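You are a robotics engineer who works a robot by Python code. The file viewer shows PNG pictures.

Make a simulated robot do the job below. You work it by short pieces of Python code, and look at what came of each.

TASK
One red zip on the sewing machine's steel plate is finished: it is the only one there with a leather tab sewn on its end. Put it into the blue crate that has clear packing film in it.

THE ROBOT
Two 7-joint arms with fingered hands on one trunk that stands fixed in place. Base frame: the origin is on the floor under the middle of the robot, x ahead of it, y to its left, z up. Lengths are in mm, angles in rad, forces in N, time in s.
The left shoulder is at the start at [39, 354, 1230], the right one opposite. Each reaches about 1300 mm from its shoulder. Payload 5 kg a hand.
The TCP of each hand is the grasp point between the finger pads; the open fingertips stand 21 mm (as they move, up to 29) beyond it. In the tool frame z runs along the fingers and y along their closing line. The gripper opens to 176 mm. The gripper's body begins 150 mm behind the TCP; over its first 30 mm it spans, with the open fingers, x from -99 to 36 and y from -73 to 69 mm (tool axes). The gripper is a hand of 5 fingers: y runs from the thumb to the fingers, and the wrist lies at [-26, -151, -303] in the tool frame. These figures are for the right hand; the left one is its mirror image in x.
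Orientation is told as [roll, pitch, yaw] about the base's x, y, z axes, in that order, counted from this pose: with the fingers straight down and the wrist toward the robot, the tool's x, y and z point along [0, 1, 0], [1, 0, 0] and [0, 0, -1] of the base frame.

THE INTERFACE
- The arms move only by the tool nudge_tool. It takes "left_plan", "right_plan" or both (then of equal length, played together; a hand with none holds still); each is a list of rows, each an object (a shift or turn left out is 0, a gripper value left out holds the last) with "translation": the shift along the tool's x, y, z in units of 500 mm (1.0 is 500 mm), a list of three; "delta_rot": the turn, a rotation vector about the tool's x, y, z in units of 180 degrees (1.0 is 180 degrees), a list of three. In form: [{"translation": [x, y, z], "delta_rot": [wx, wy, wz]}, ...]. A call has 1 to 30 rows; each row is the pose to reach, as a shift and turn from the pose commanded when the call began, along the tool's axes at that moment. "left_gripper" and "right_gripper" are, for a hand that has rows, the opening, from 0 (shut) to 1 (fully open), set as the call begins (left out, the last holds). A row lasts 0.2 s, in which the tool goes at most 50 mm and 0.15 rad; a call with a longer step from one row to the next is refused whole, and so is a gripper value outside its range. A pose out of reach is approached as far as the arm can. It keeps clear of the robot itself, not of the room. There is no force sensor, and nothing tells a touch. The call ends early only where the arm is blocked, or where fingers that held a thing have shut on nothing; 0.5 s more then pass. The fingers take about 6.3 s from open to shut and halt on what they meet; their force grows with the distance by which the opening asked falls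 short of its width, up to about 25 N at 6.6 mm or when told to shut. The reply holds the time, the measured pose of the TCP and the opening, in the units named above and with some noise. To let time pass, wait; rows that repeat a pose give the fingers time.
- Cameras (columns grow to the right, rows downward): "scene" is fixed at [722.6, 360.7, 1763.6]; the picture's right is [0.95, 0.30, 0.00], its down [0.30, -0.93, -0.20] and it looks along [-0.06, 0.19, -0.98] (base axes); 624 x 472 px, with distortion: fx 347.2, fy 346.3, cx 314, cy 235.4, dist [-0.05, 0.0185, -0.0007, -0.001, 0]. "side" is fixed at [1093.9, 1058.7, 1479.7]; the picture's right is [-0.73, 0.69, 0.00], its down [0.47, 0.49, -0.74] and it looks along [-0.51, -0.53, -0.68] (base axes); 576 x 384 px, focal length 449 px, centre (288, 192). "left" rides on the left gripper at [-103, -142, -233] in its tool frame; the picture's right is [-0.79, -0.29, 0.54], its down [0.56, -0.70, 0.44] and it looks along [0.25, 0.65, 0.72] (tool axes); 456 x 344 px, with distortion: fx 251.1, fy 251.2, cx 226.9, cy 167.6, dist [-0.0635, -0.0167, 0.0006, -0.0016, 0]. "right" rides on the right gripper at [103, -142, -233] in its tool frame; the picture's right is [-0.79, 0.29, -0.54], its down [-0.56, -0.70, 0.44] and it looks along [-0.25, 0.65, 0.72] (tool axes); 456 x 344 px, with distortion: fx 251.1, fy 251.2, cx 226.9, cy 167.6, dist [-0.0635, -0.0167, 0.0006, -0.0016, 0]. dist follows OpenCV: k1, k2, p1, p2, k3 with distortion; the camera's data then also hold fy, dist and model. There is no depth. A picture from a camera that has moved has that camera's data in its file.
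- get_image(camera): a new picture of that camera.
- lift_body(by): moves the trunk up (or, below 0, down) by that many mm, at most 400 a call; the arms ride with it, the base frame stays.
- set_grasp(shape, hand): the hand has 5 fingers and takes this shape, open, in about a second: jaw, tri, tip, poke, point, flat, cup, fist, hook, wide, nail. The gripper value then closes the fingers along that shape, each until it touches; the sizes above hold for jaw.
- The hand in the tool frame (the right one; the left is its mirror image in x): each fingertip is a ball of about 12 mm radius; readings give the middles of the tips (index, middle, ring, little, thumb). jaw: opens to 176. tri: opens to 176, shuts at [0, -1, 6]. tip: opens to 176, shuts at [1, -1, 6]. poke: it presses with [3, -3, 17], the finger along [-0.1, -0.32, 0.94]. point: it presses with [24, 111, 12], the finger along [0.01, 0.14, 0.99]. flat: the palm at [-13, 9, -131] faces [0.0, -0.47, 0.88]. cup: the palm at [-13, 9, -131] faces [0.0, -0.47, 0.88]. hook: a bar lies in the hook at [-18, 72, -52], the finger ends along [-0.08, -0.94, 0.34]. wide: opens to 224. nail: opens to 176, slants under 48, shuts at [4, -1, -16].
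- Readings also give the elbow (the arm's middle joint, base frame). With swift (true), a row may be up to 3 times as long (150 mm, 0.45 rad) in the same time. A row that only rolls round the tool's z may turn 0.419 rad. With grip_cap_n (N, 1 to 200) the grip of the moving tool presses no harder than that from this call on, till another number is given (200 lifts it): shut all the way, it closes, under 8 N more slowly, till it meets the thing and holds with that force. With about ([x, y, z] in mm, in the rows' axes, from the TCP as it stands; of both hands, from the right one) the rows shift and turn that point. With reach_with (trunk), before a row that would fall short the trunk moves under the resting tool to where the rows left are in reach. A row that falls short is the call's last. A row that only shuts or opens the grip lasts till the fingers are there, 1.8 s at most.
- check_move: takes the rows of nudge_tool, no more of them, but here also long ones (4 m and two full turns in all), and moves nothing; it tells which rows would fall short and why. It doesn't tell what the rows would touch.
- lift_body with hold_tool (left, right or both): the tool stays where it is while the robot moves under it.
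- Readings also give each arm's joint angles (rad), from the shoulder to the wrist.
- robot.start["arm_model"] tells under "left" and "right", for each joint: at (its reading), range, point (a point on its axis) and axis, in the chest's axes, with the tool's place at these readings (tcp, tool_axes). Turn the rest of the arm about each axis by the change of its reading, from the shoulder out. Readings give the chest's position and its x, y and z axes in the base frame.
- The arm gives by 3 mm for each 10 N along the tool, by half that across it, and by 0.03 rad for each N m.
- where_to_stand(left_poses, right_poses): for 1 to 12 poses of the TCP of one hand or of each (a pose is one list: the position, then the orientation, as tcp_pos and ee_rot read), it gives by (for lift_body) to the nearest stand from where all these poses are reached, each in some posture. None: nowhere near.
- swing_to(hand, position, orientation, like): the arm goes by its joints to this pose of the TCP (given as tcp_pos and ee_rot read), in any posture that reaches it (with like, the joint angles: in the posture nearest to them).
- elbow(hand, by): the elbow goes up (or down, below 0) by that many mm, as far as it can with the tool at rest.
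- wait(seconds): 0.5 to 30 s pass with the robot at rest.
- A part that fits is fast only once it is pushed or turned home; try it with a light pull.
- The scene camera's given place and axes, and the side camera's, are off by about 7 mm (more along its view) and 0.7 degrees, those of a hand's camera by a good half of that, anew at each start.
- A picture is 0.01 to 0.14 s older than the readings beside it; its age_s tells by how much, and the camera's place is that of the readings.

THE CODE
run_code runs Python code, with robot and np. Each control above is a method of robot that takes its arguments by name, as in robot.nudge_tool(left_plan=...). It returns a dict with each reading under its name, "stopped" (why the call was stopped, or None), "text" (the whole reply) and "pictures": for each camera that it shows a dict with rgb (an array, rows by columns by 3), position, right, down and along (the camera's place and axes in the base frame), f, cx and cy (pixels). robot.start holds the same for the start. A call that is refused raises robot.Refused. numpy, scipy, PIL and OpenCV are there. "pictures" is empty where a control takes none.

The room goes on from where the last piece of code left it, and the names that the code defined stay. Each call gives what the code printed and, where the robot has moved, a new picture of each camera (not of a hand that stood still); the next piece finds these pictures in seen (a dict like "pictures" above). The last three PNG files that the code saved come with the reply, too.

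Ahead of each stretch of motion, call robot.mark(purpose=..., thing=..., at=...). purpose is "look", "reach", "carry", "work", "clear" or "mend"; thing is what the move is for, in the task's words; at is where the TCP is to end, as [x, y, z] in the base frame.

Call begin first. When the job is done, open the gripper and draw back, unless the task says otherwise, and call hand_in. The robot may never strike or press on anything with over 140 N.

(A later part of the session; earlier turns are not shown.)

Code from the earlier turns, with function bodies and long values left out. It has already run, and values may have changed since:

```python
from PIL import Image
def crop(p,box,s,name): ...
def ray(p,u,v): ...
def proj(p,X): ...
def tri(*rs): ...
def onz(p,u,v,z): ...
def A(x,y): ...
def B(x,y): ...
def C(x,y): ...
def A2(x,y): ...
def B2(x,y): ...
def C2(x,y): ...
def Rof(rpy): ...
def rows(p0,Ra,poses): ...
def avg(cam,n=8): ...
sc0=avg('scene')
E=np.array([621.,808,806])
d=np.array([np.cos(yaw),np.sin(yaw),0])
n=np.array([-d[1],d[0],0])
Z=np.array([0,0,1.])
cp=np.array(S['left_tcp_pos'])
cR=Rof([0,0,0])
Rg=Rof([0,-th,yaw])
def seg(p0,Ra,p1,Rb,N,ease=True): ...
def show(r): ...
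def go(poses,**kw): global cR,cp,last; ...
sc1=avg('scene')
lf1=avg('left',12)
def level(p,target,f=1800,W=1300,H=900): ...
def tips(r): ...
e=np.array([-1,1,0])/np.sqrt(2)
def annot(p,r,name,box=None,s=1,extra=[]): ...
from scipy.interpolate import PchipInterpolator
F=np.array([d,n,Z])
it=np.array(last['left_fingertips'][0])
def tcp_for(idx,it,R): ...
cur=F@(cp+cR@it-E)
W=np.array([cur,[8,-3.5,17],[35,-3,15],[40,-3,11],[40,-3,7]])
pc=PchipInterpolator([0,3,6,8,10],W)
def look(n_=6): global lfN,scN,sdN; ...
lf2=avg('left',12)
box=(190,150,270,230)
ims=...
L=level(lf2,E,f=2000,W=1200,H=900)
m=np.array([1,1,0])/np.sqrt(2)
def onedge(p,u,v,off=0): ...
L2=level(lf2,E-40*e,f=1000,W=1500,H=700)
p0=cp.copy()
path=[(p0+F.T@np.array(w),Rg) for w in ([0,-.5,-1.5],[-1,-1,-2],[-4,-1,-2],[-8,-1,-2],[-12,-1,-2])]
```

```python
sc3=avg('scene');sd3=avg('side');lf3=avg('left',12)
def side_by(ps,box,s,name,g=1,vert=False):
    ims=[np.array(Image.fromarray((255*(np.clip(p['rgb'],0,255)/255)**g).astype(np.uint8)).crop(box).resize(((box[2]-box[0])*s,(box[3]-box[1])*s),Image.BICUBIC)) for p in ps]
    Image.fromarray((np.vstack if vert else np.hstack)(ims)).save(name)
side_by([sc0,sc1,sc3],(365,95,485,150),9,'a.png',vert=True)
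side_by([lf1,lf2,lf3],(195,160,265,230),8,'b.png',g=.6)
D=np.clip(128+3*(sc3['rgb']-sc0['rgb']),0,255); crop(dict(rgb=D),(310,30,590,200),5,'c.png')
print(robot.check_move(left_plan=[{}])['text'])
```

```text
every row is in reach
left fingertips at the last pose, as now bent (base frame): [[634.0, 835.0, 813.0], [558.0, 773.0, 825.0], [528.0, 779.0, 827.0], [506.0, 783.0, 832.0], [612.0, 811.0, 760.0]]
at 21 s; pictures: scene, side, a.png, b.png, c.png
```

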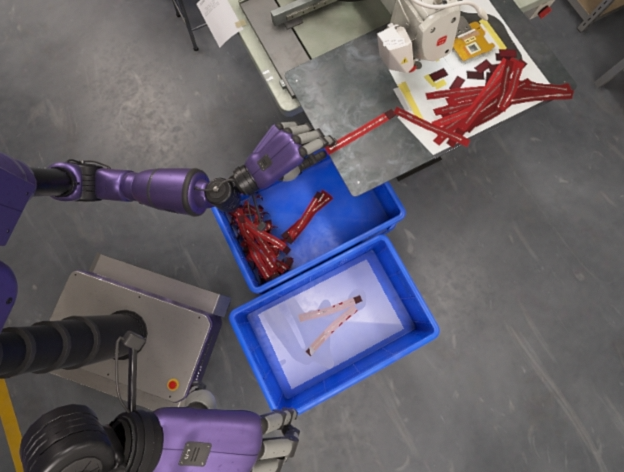

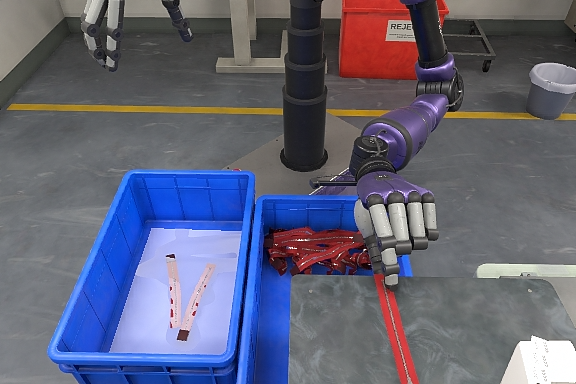

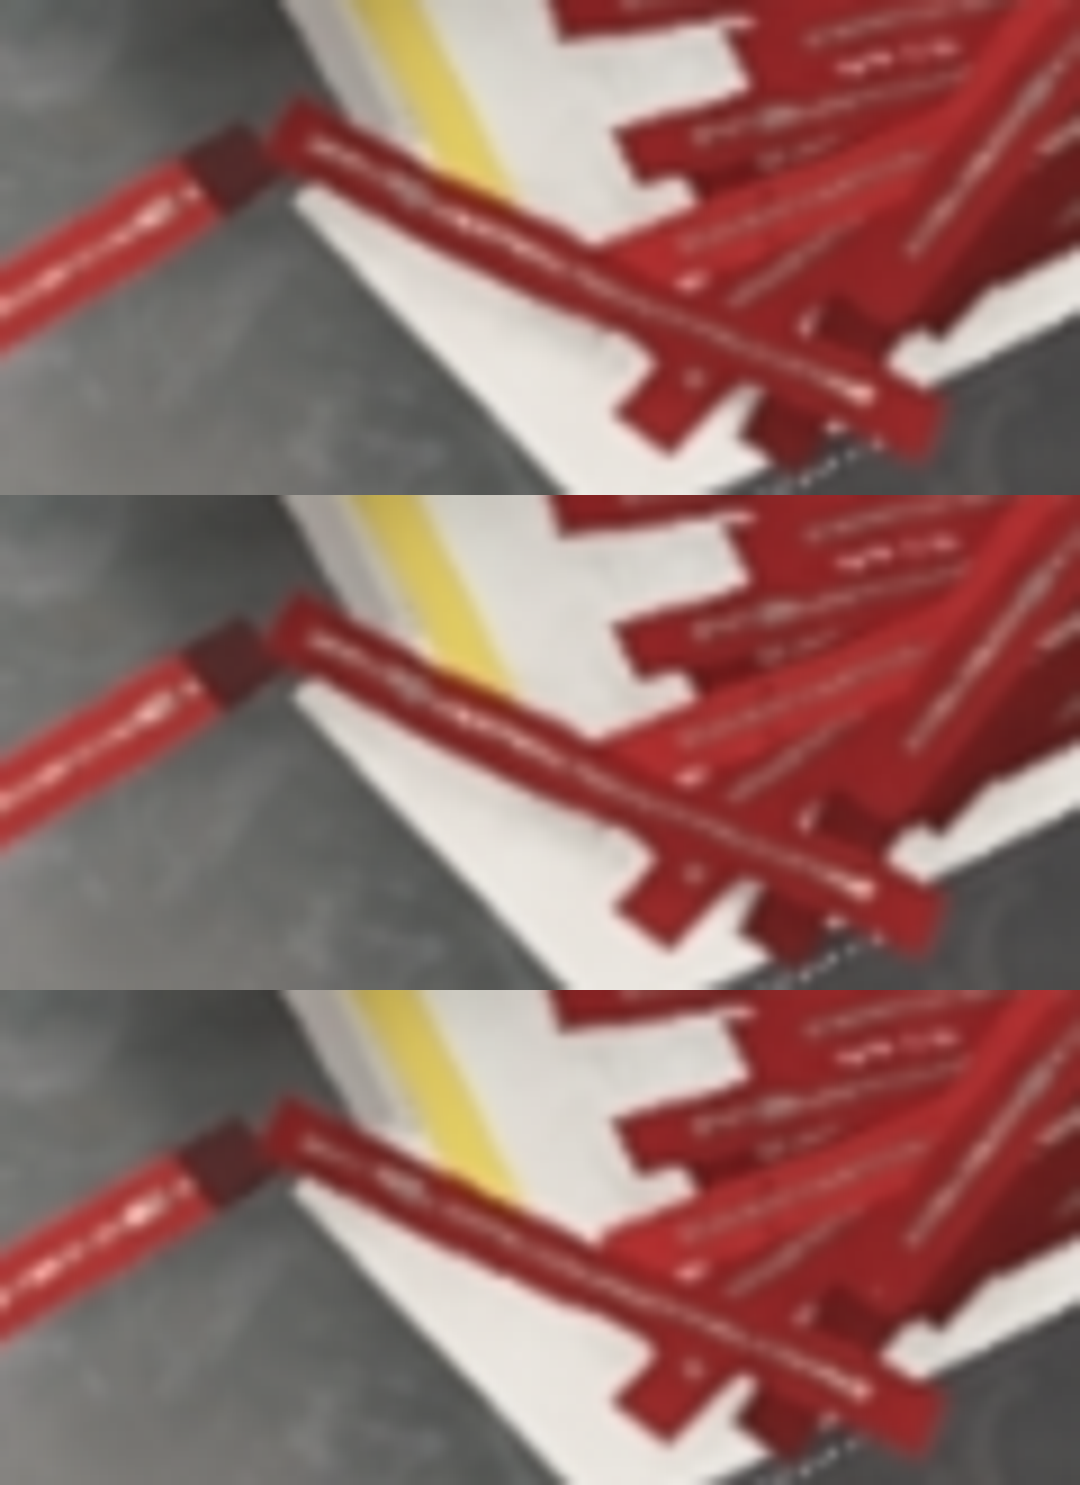

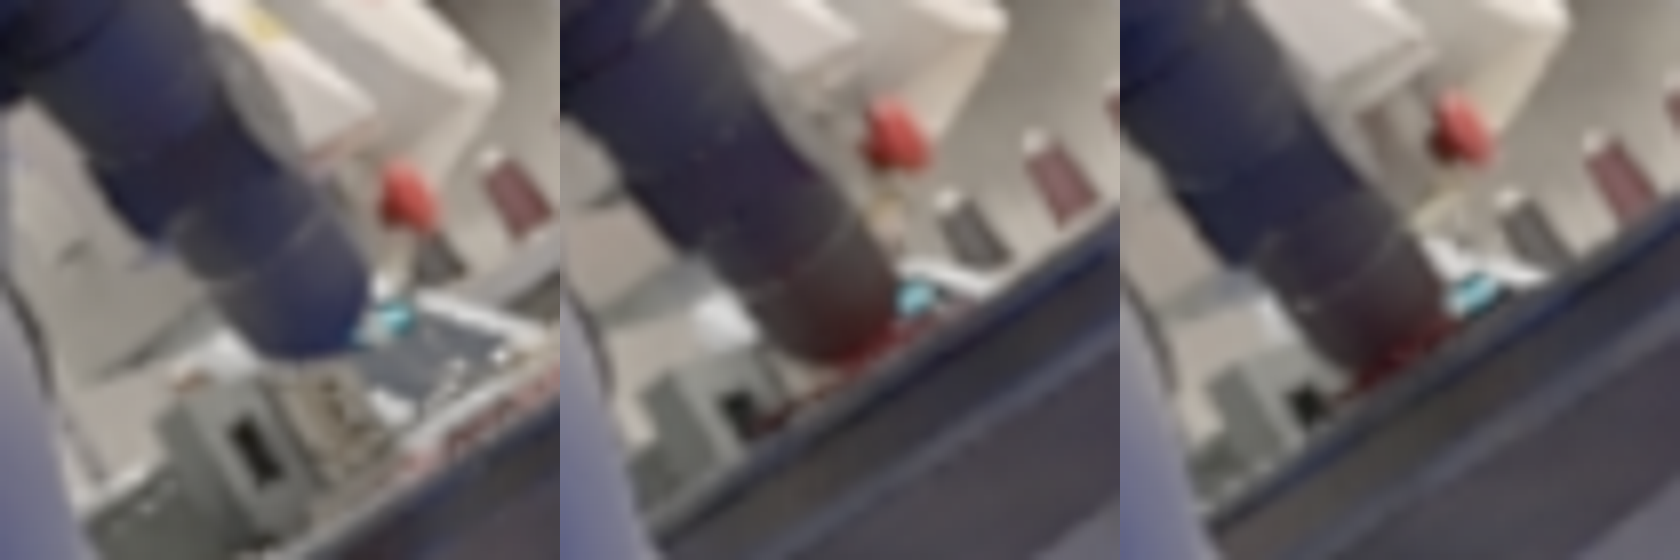

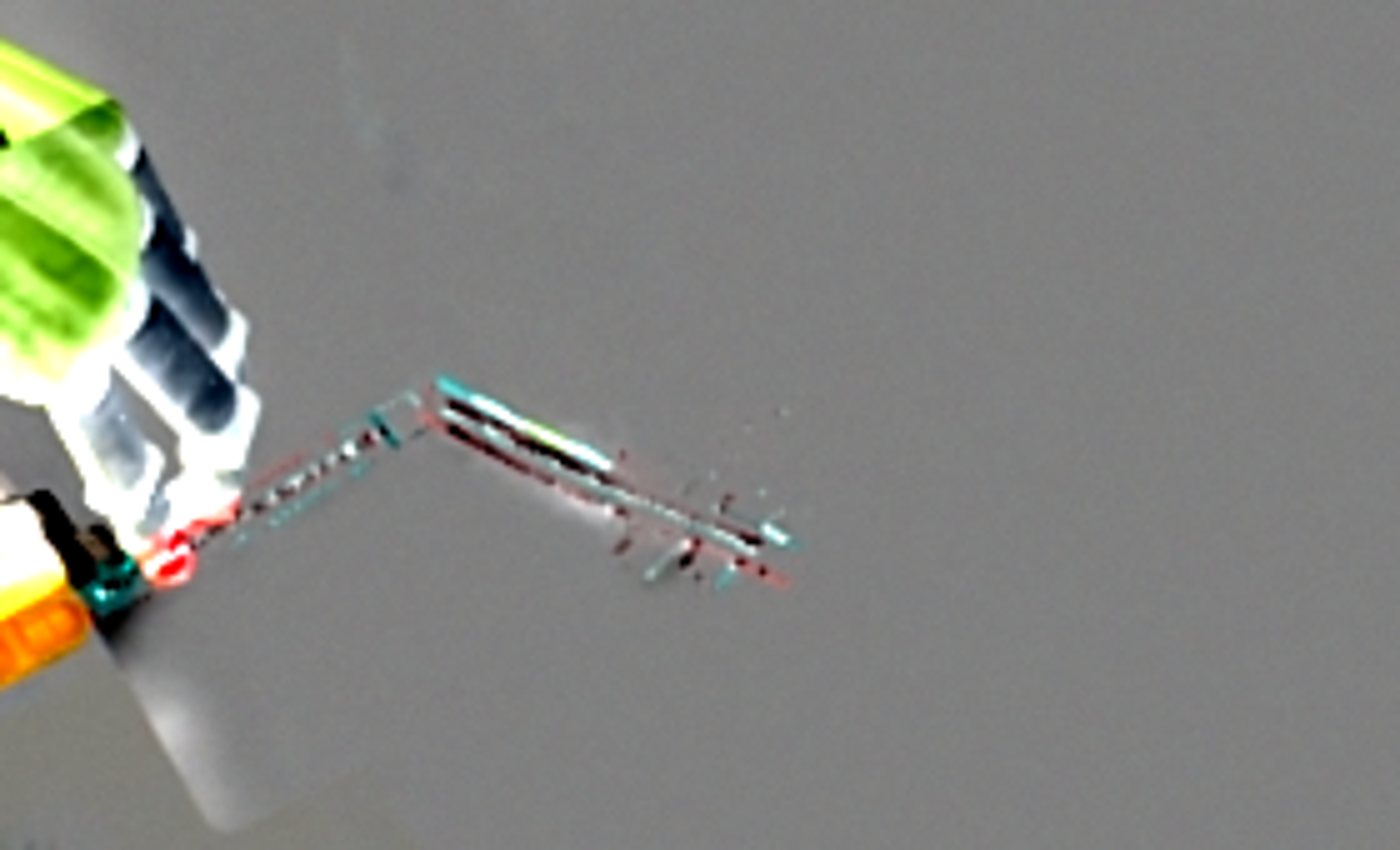

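```python
p0=cp.copy()
W=([1,-1,2.5],[7,-6,4],[13,-10,3],[14,-10.5,0],[14,-10.5,-2.5],[13,-10.5,-3],[10,-10.5,-3],[6,-10.5,-3],[2,-10.5,-3])
path=[(p0+F.T@np.array(w),Rg) for w in W]
robot.mark(purpose='mend',thing='finished red zip with the leather tab',at=path[-1][0].round().tolist())
r=go(path); look()
```

```text
stopped None t 22.9
left_tcp_pos [628.8, 816.0, 789.3]
left_ee_rot [0.005, -1.052, 0.87]
left_grip_width 37.7
left_fingertips [[0.3, 31.0, 6.7], [14.3, -6.5, -82.4], [44.4, -12.6, -96.5], [62.8, -14.1, -108.3], [-0.1, -31.2, 5.1]]
left_joint angles [-0.232, 0.262, 0.293, 2.002, -1.225, -0.717, 1.449]
left_elbow [-75.5, 493.4, 762.7]
chest position [37.8, 0.8, 1230.4]
err(d,n,z) [0.7 3.5 3.2] rot err [-0.0048  0.0027  0.0013]
index [642.2 832.4 812.9] [32.3 -0.6  6.9] thumb [621.7 807.5 759.7] [  0.1  -0.9 -46.3]
at 23 s; pictures: scene, left, side, a.png, b.png, c.png
```

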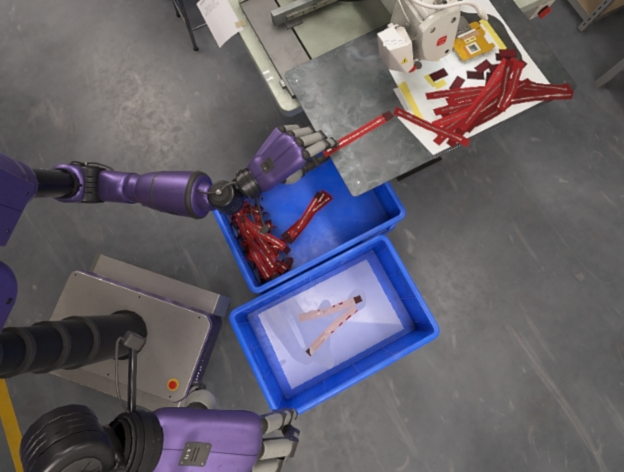

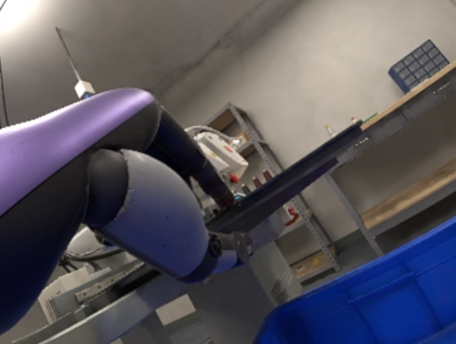

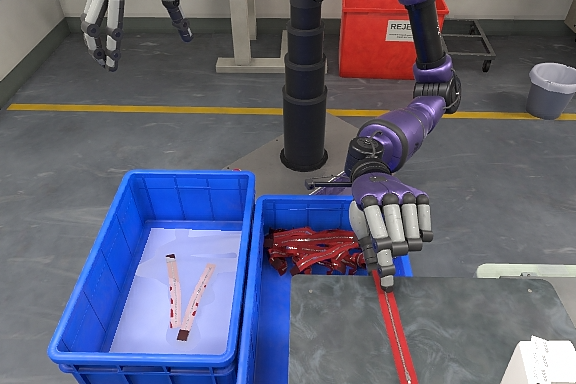

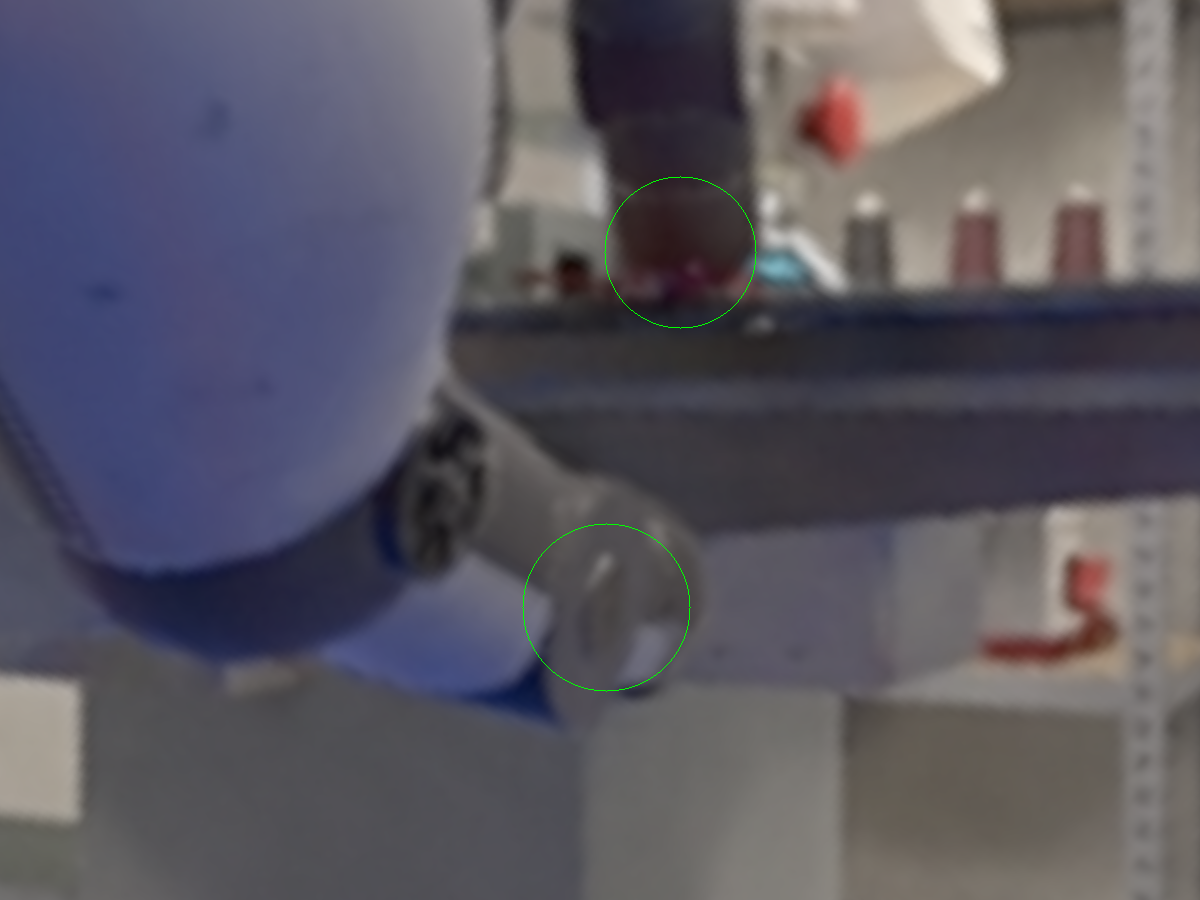

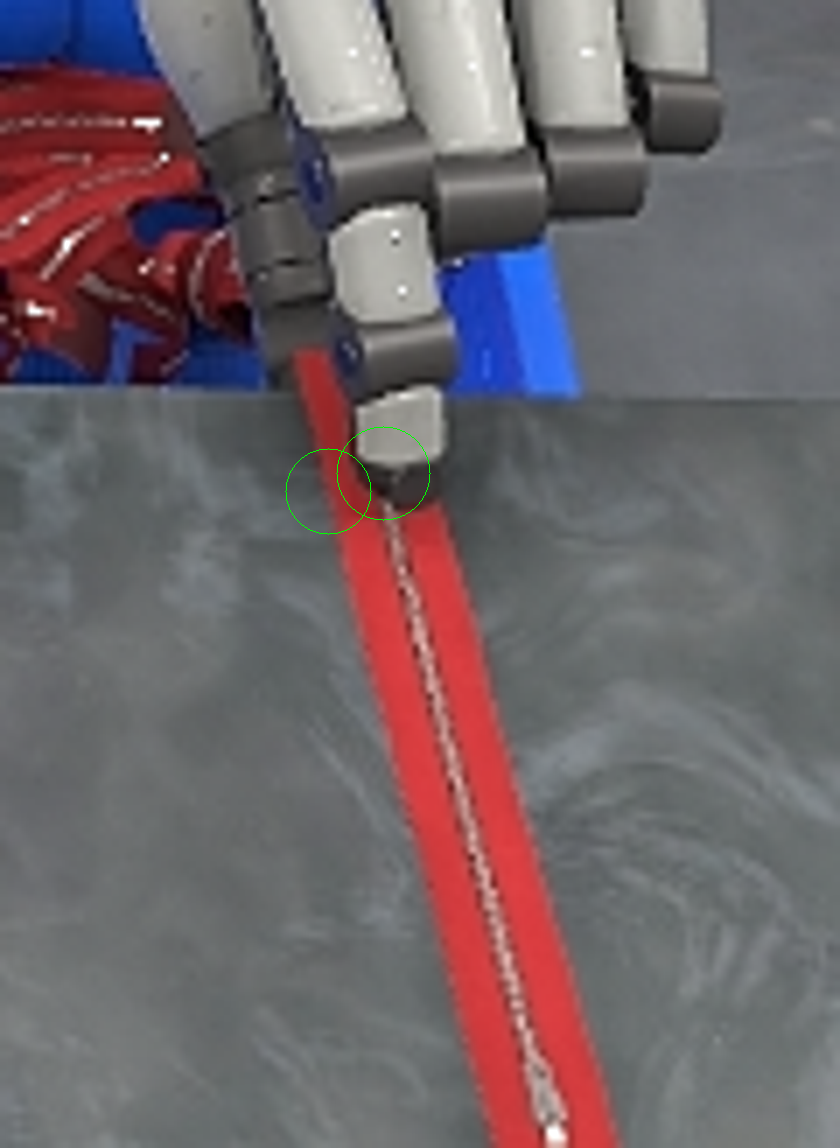

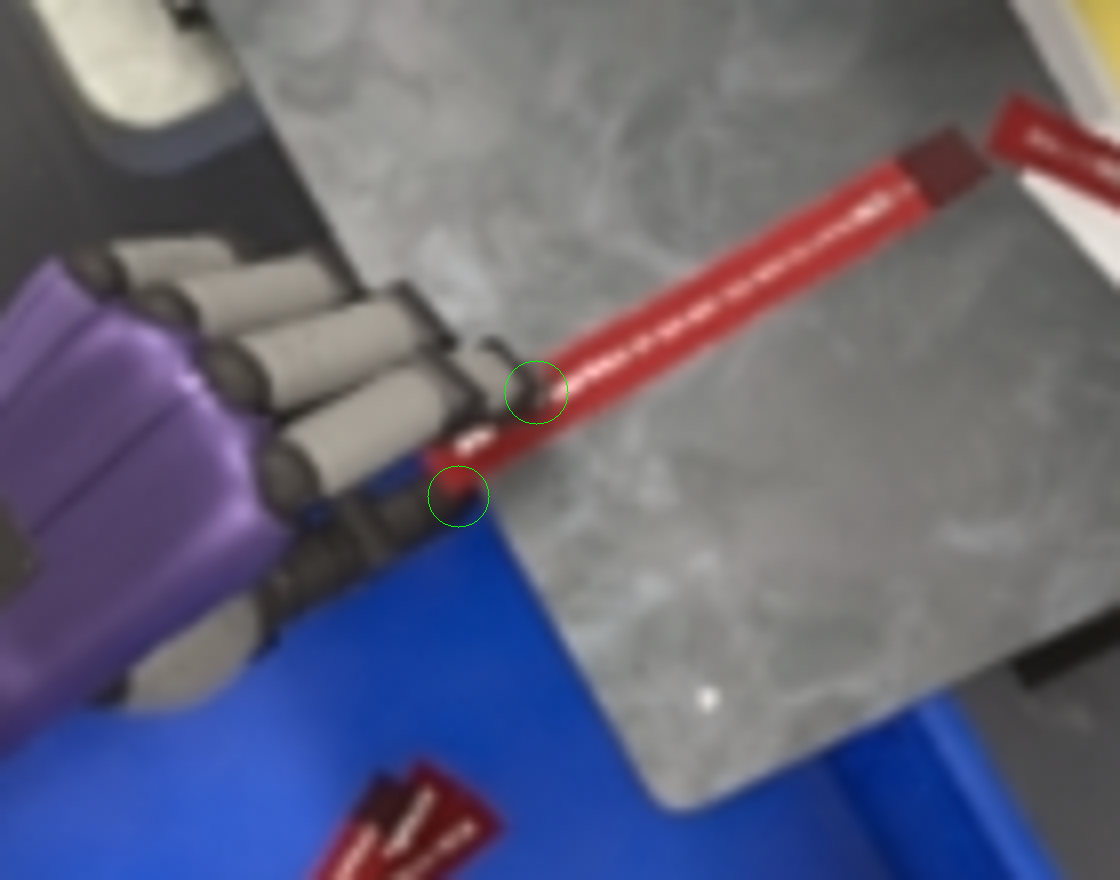

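```python
path=seg(cp,cR,cp-26*d-1*n,Rg,6)
robot.mark(purpose='work',thing='finished red zip with the leather tab',at=path[-1][0].round().tolist())
r=go(path); look()
```

```text
stopped None t 24.4
left_tcp_pos [611.8, 795.3, 791.0]
left_ee_rot [0.004, -1.053, 0.872]
left_grip_width 35.5
left_fingertips [[-0.2, 30.3, 7.2], [14.7, -6.9, -82.9], [44.4, -12.6, -96.5], [62.8, -14.1, -108.3], [-0.1, -31.2, 5.1]]
left_joint angles [-0.265, 0.23, 0.283, 2.046, -1.255, -0.726, 1.45]
left_elbow [-88.6, 475.6, 759.2]
chest position [37.7, 0.6, 1230.4]
err(d,n,z) [-0.   4.2  4.9] rot err [-0.0058  0.0034  0.0003]
index [625.6 811.5 813.8] [ 5.6 -1.3  7.8] thumb [604.8 786.8 761.4] [-26.7  -1.2 -44.6]
at 25 s; pictures: scene, left, side, a.png, b.png, c.png
```

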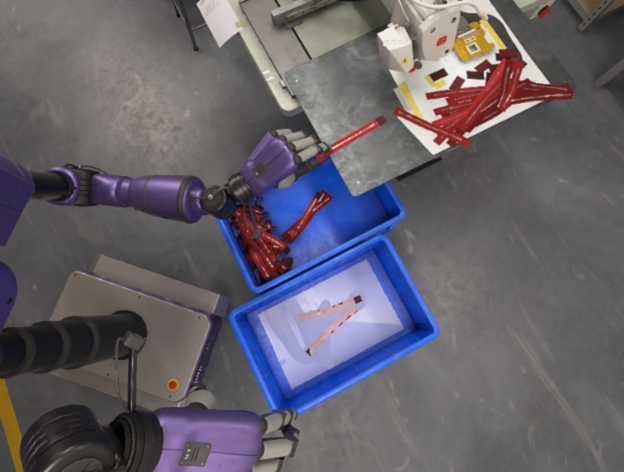

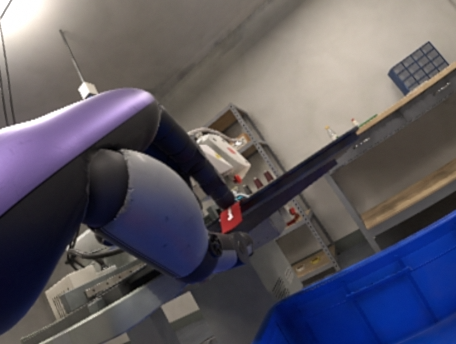

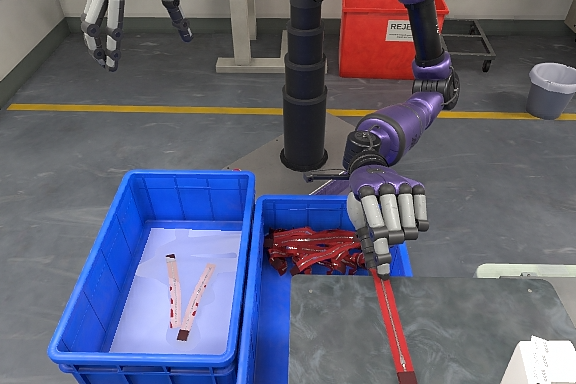

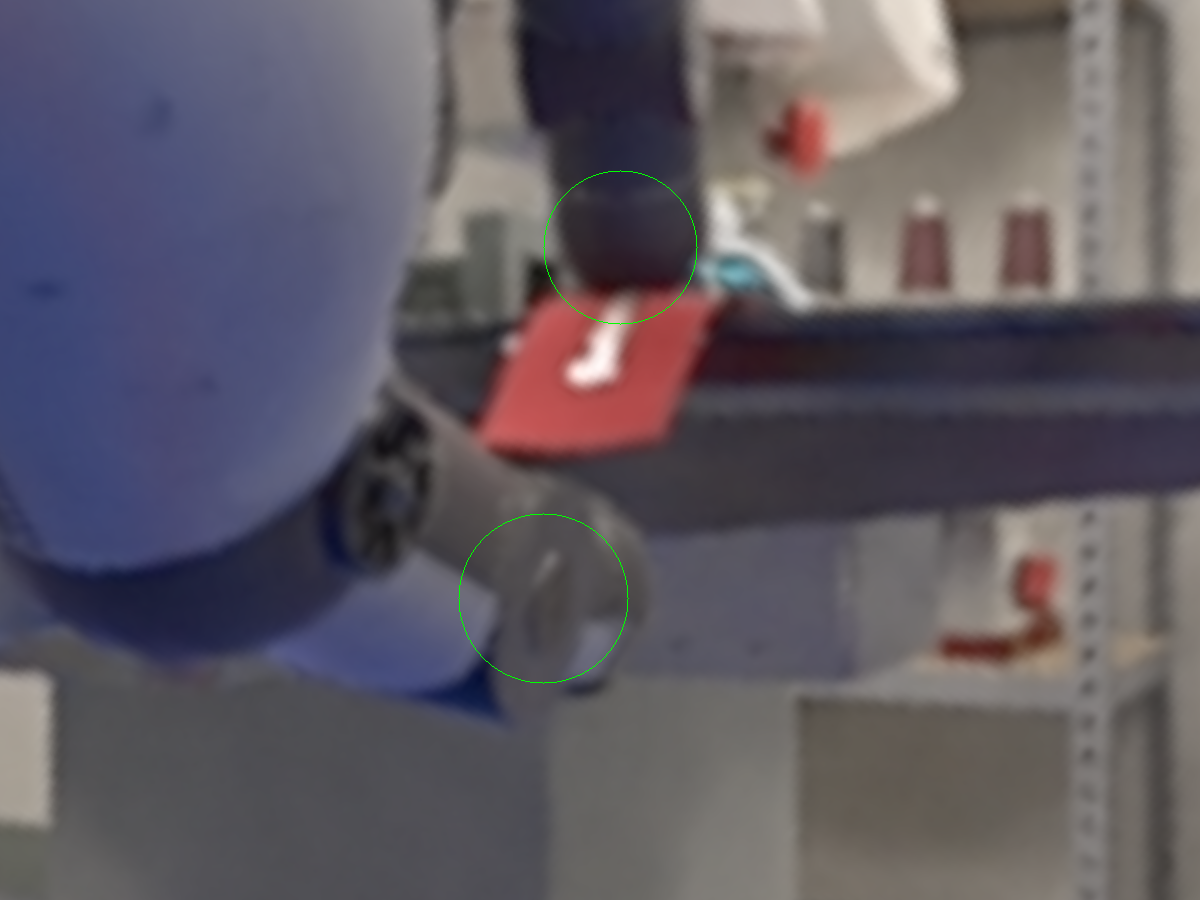

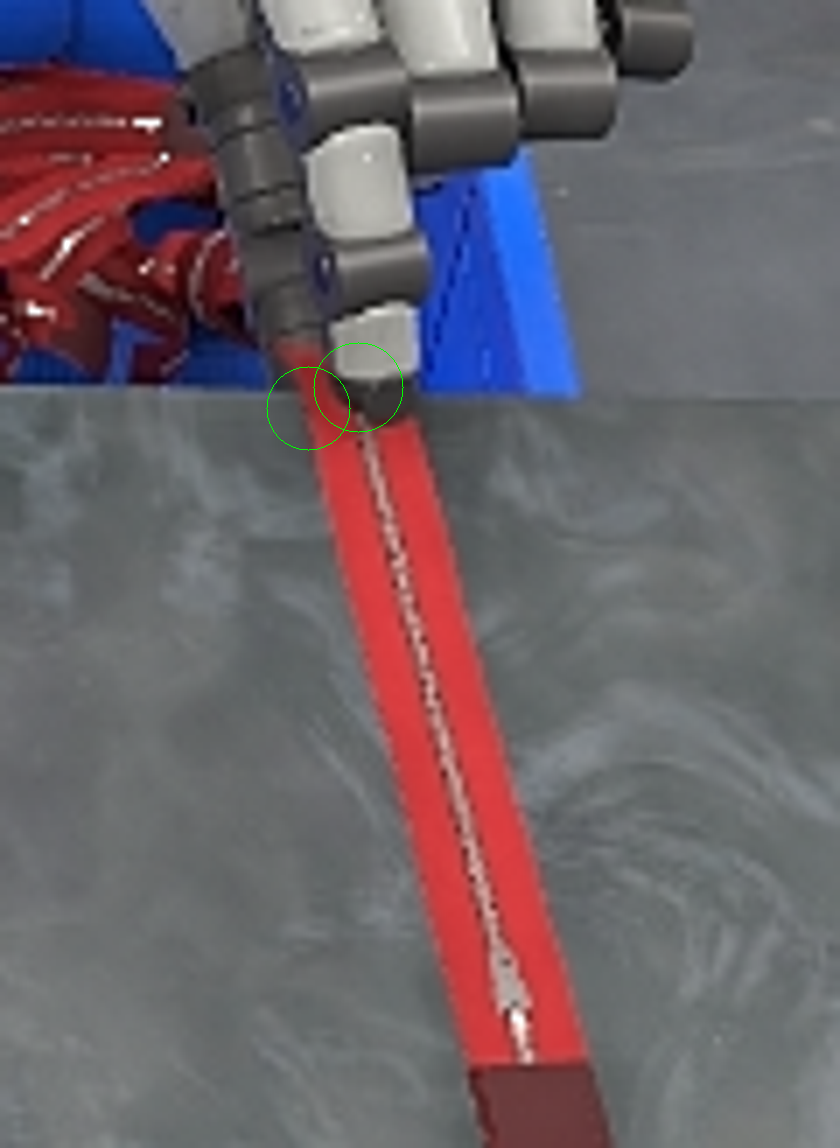

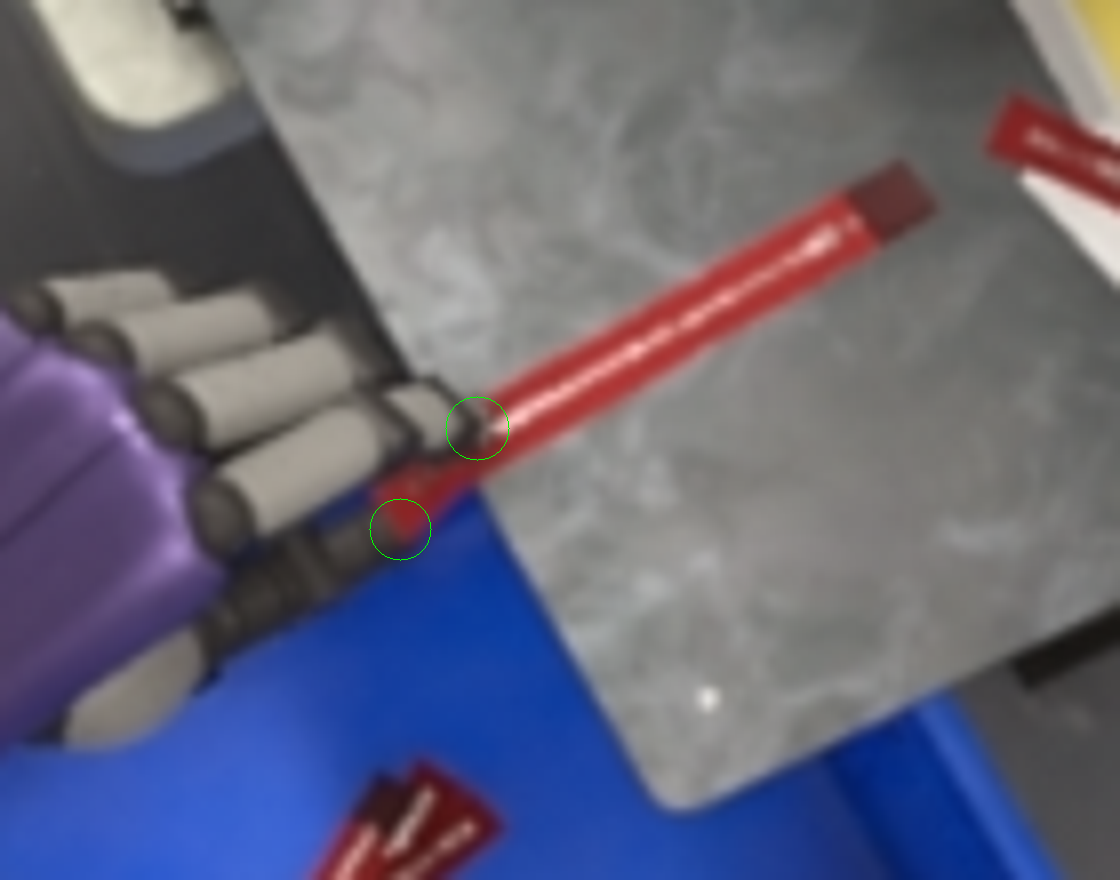

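```python
p0=cp.copy()
W=([-1.5,0,4.5],[-3,0,8],[-4,0,11],[-4,0,14],[-4,0,17],[-4,0,19.5],[-4,0,20.5],[-4,0,20.5],[-4,0,20.5])
path=[(p0+F.T@np.array(w),Rg) for w in W]
robot.mark(purpose='reach',thing='finished red zip with the leather tab',at=path[-1][0].round().tolist())
r=go(path,left_gripper=0.0,grip_cap_n=12); look()
```

```text
stopped None t 27.2
left_tcp_pos [610.4, 791.9, 807.4]
left_ee_rot [0.004, -1.044, 0.87]
left_grip_width 17.8
left_fingertips [[-1.1, 30.4, 6.1], [14.6, -6.4, -81.7], [44.4, -12.6, -96.5], [62.8, -14.1, -108.3], [0.3, -12.6, 5.5]]
left_joint angles [-0.271, 0.244, 0.283, 2.089, -1.192, -0.749, 1.388]
left_elbow [-88.9, 485.2, 764.8]
chest position [37.9, 1.0, 1230.6]
err(d,n,z) [0.4 3.1 0.8] rot err [0.0032 0.0017 0.0013]
index [624.5 806.9 830.6] [ 1.4 -3.4 24.6] thumb [609.1 790.9 793.7] [-20.7  -1.9 -12.3]
at 28 s; pictures: scene, left, side, a.png, b.png, c.png
```

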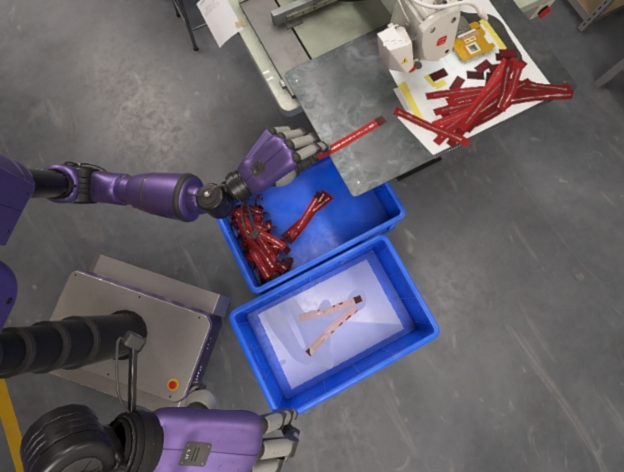

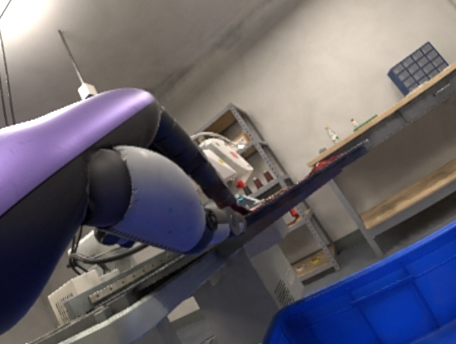

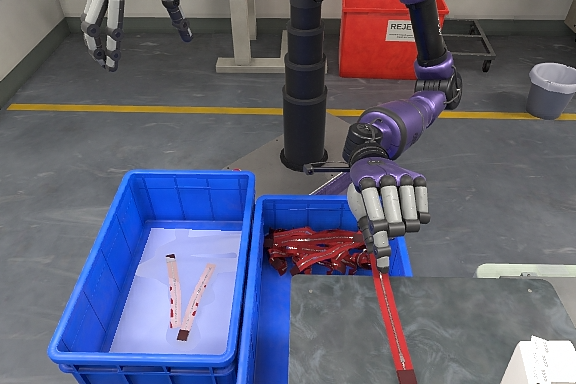

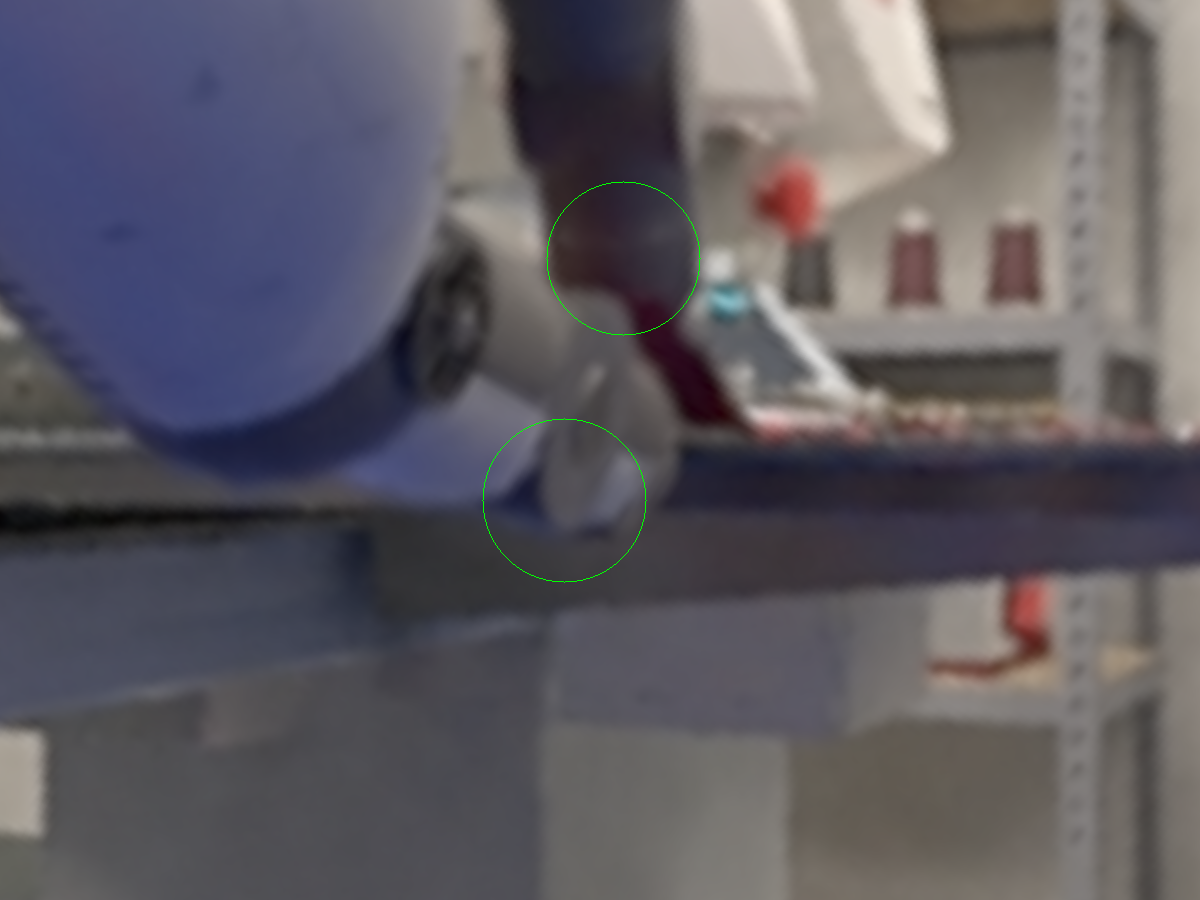

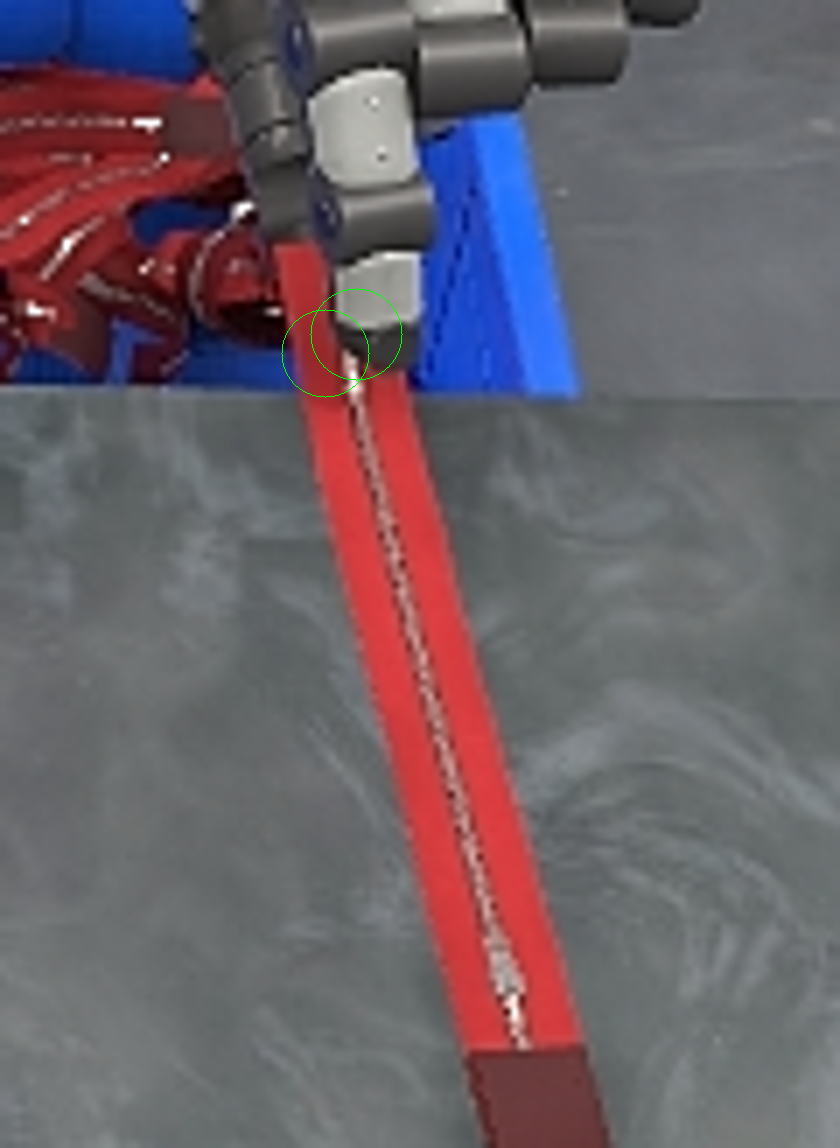

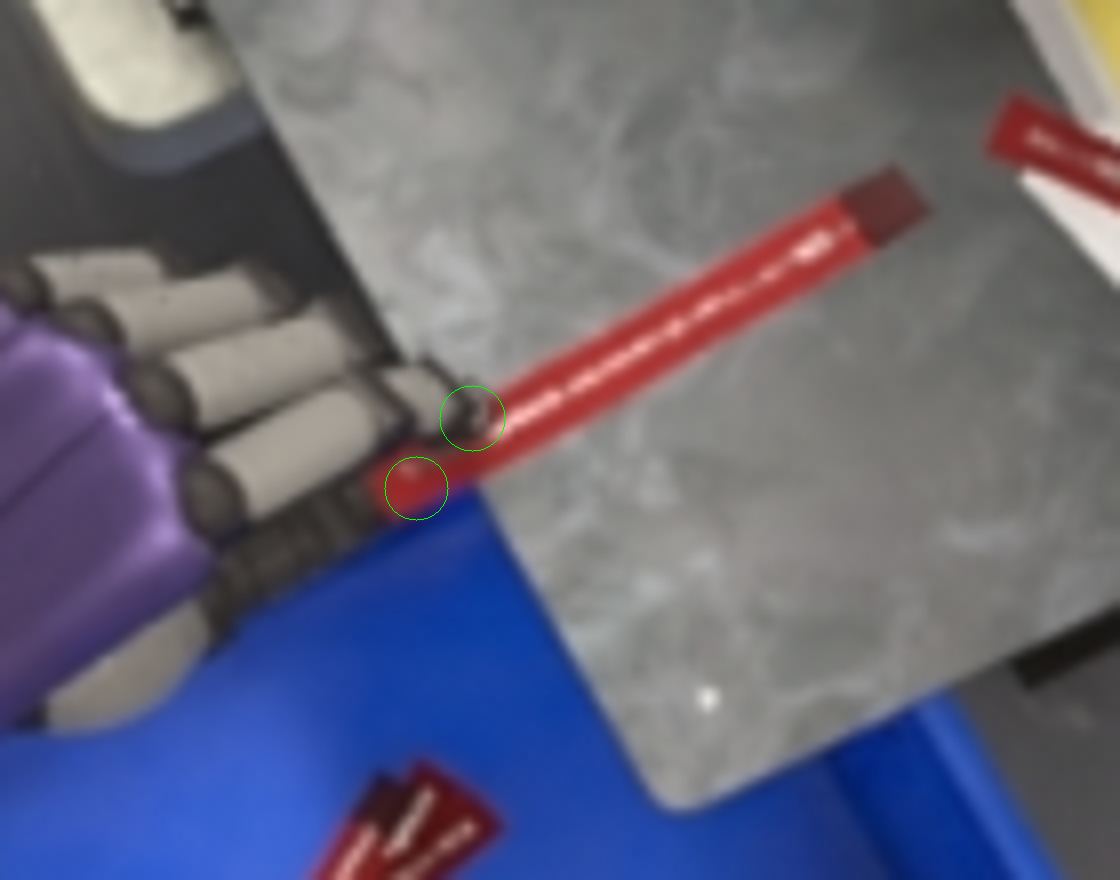

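```python
c=robot.check_move(left_plan=[{}]);print(c)
look()
c=robot.check_move(left_plan=[{}]);print(c['text'])
```

```text
{'stopped': None, 'text': 'every row is in reach\nleft fingertips at the last pose, as now bent (base frame): [[622.0, 805.0, 825.0], [550.0, 743.0, 843.0], [519.0, 749.0, 845.0], [497.0, 754.0, 849.0], [611.0, 792.0, 800.0]]', 'every row is in reach': '', 'left fingertips at the last pose, as now bent (base frame)': [[622.0, 805.0, 825.0], [550.0, 743.0, 843.0], [519.0, 749.0, 845.0], [497.0, 754.0, 849.0], [611.0, 792.0, 800.0]], 'pictures': {}}
every row is in reach
left fingertips at the last pose, as now bent (base frame): [[622.0, 805.0, 825.0], [550.0, 743.0, 843.0], [519.0, 749.0, 845.0], [497.0, 754.0, 849.0], [611.0, 792.0, 800.0]]
at 28 s; pictures: scene, side, a.png, b.png, c.png
```

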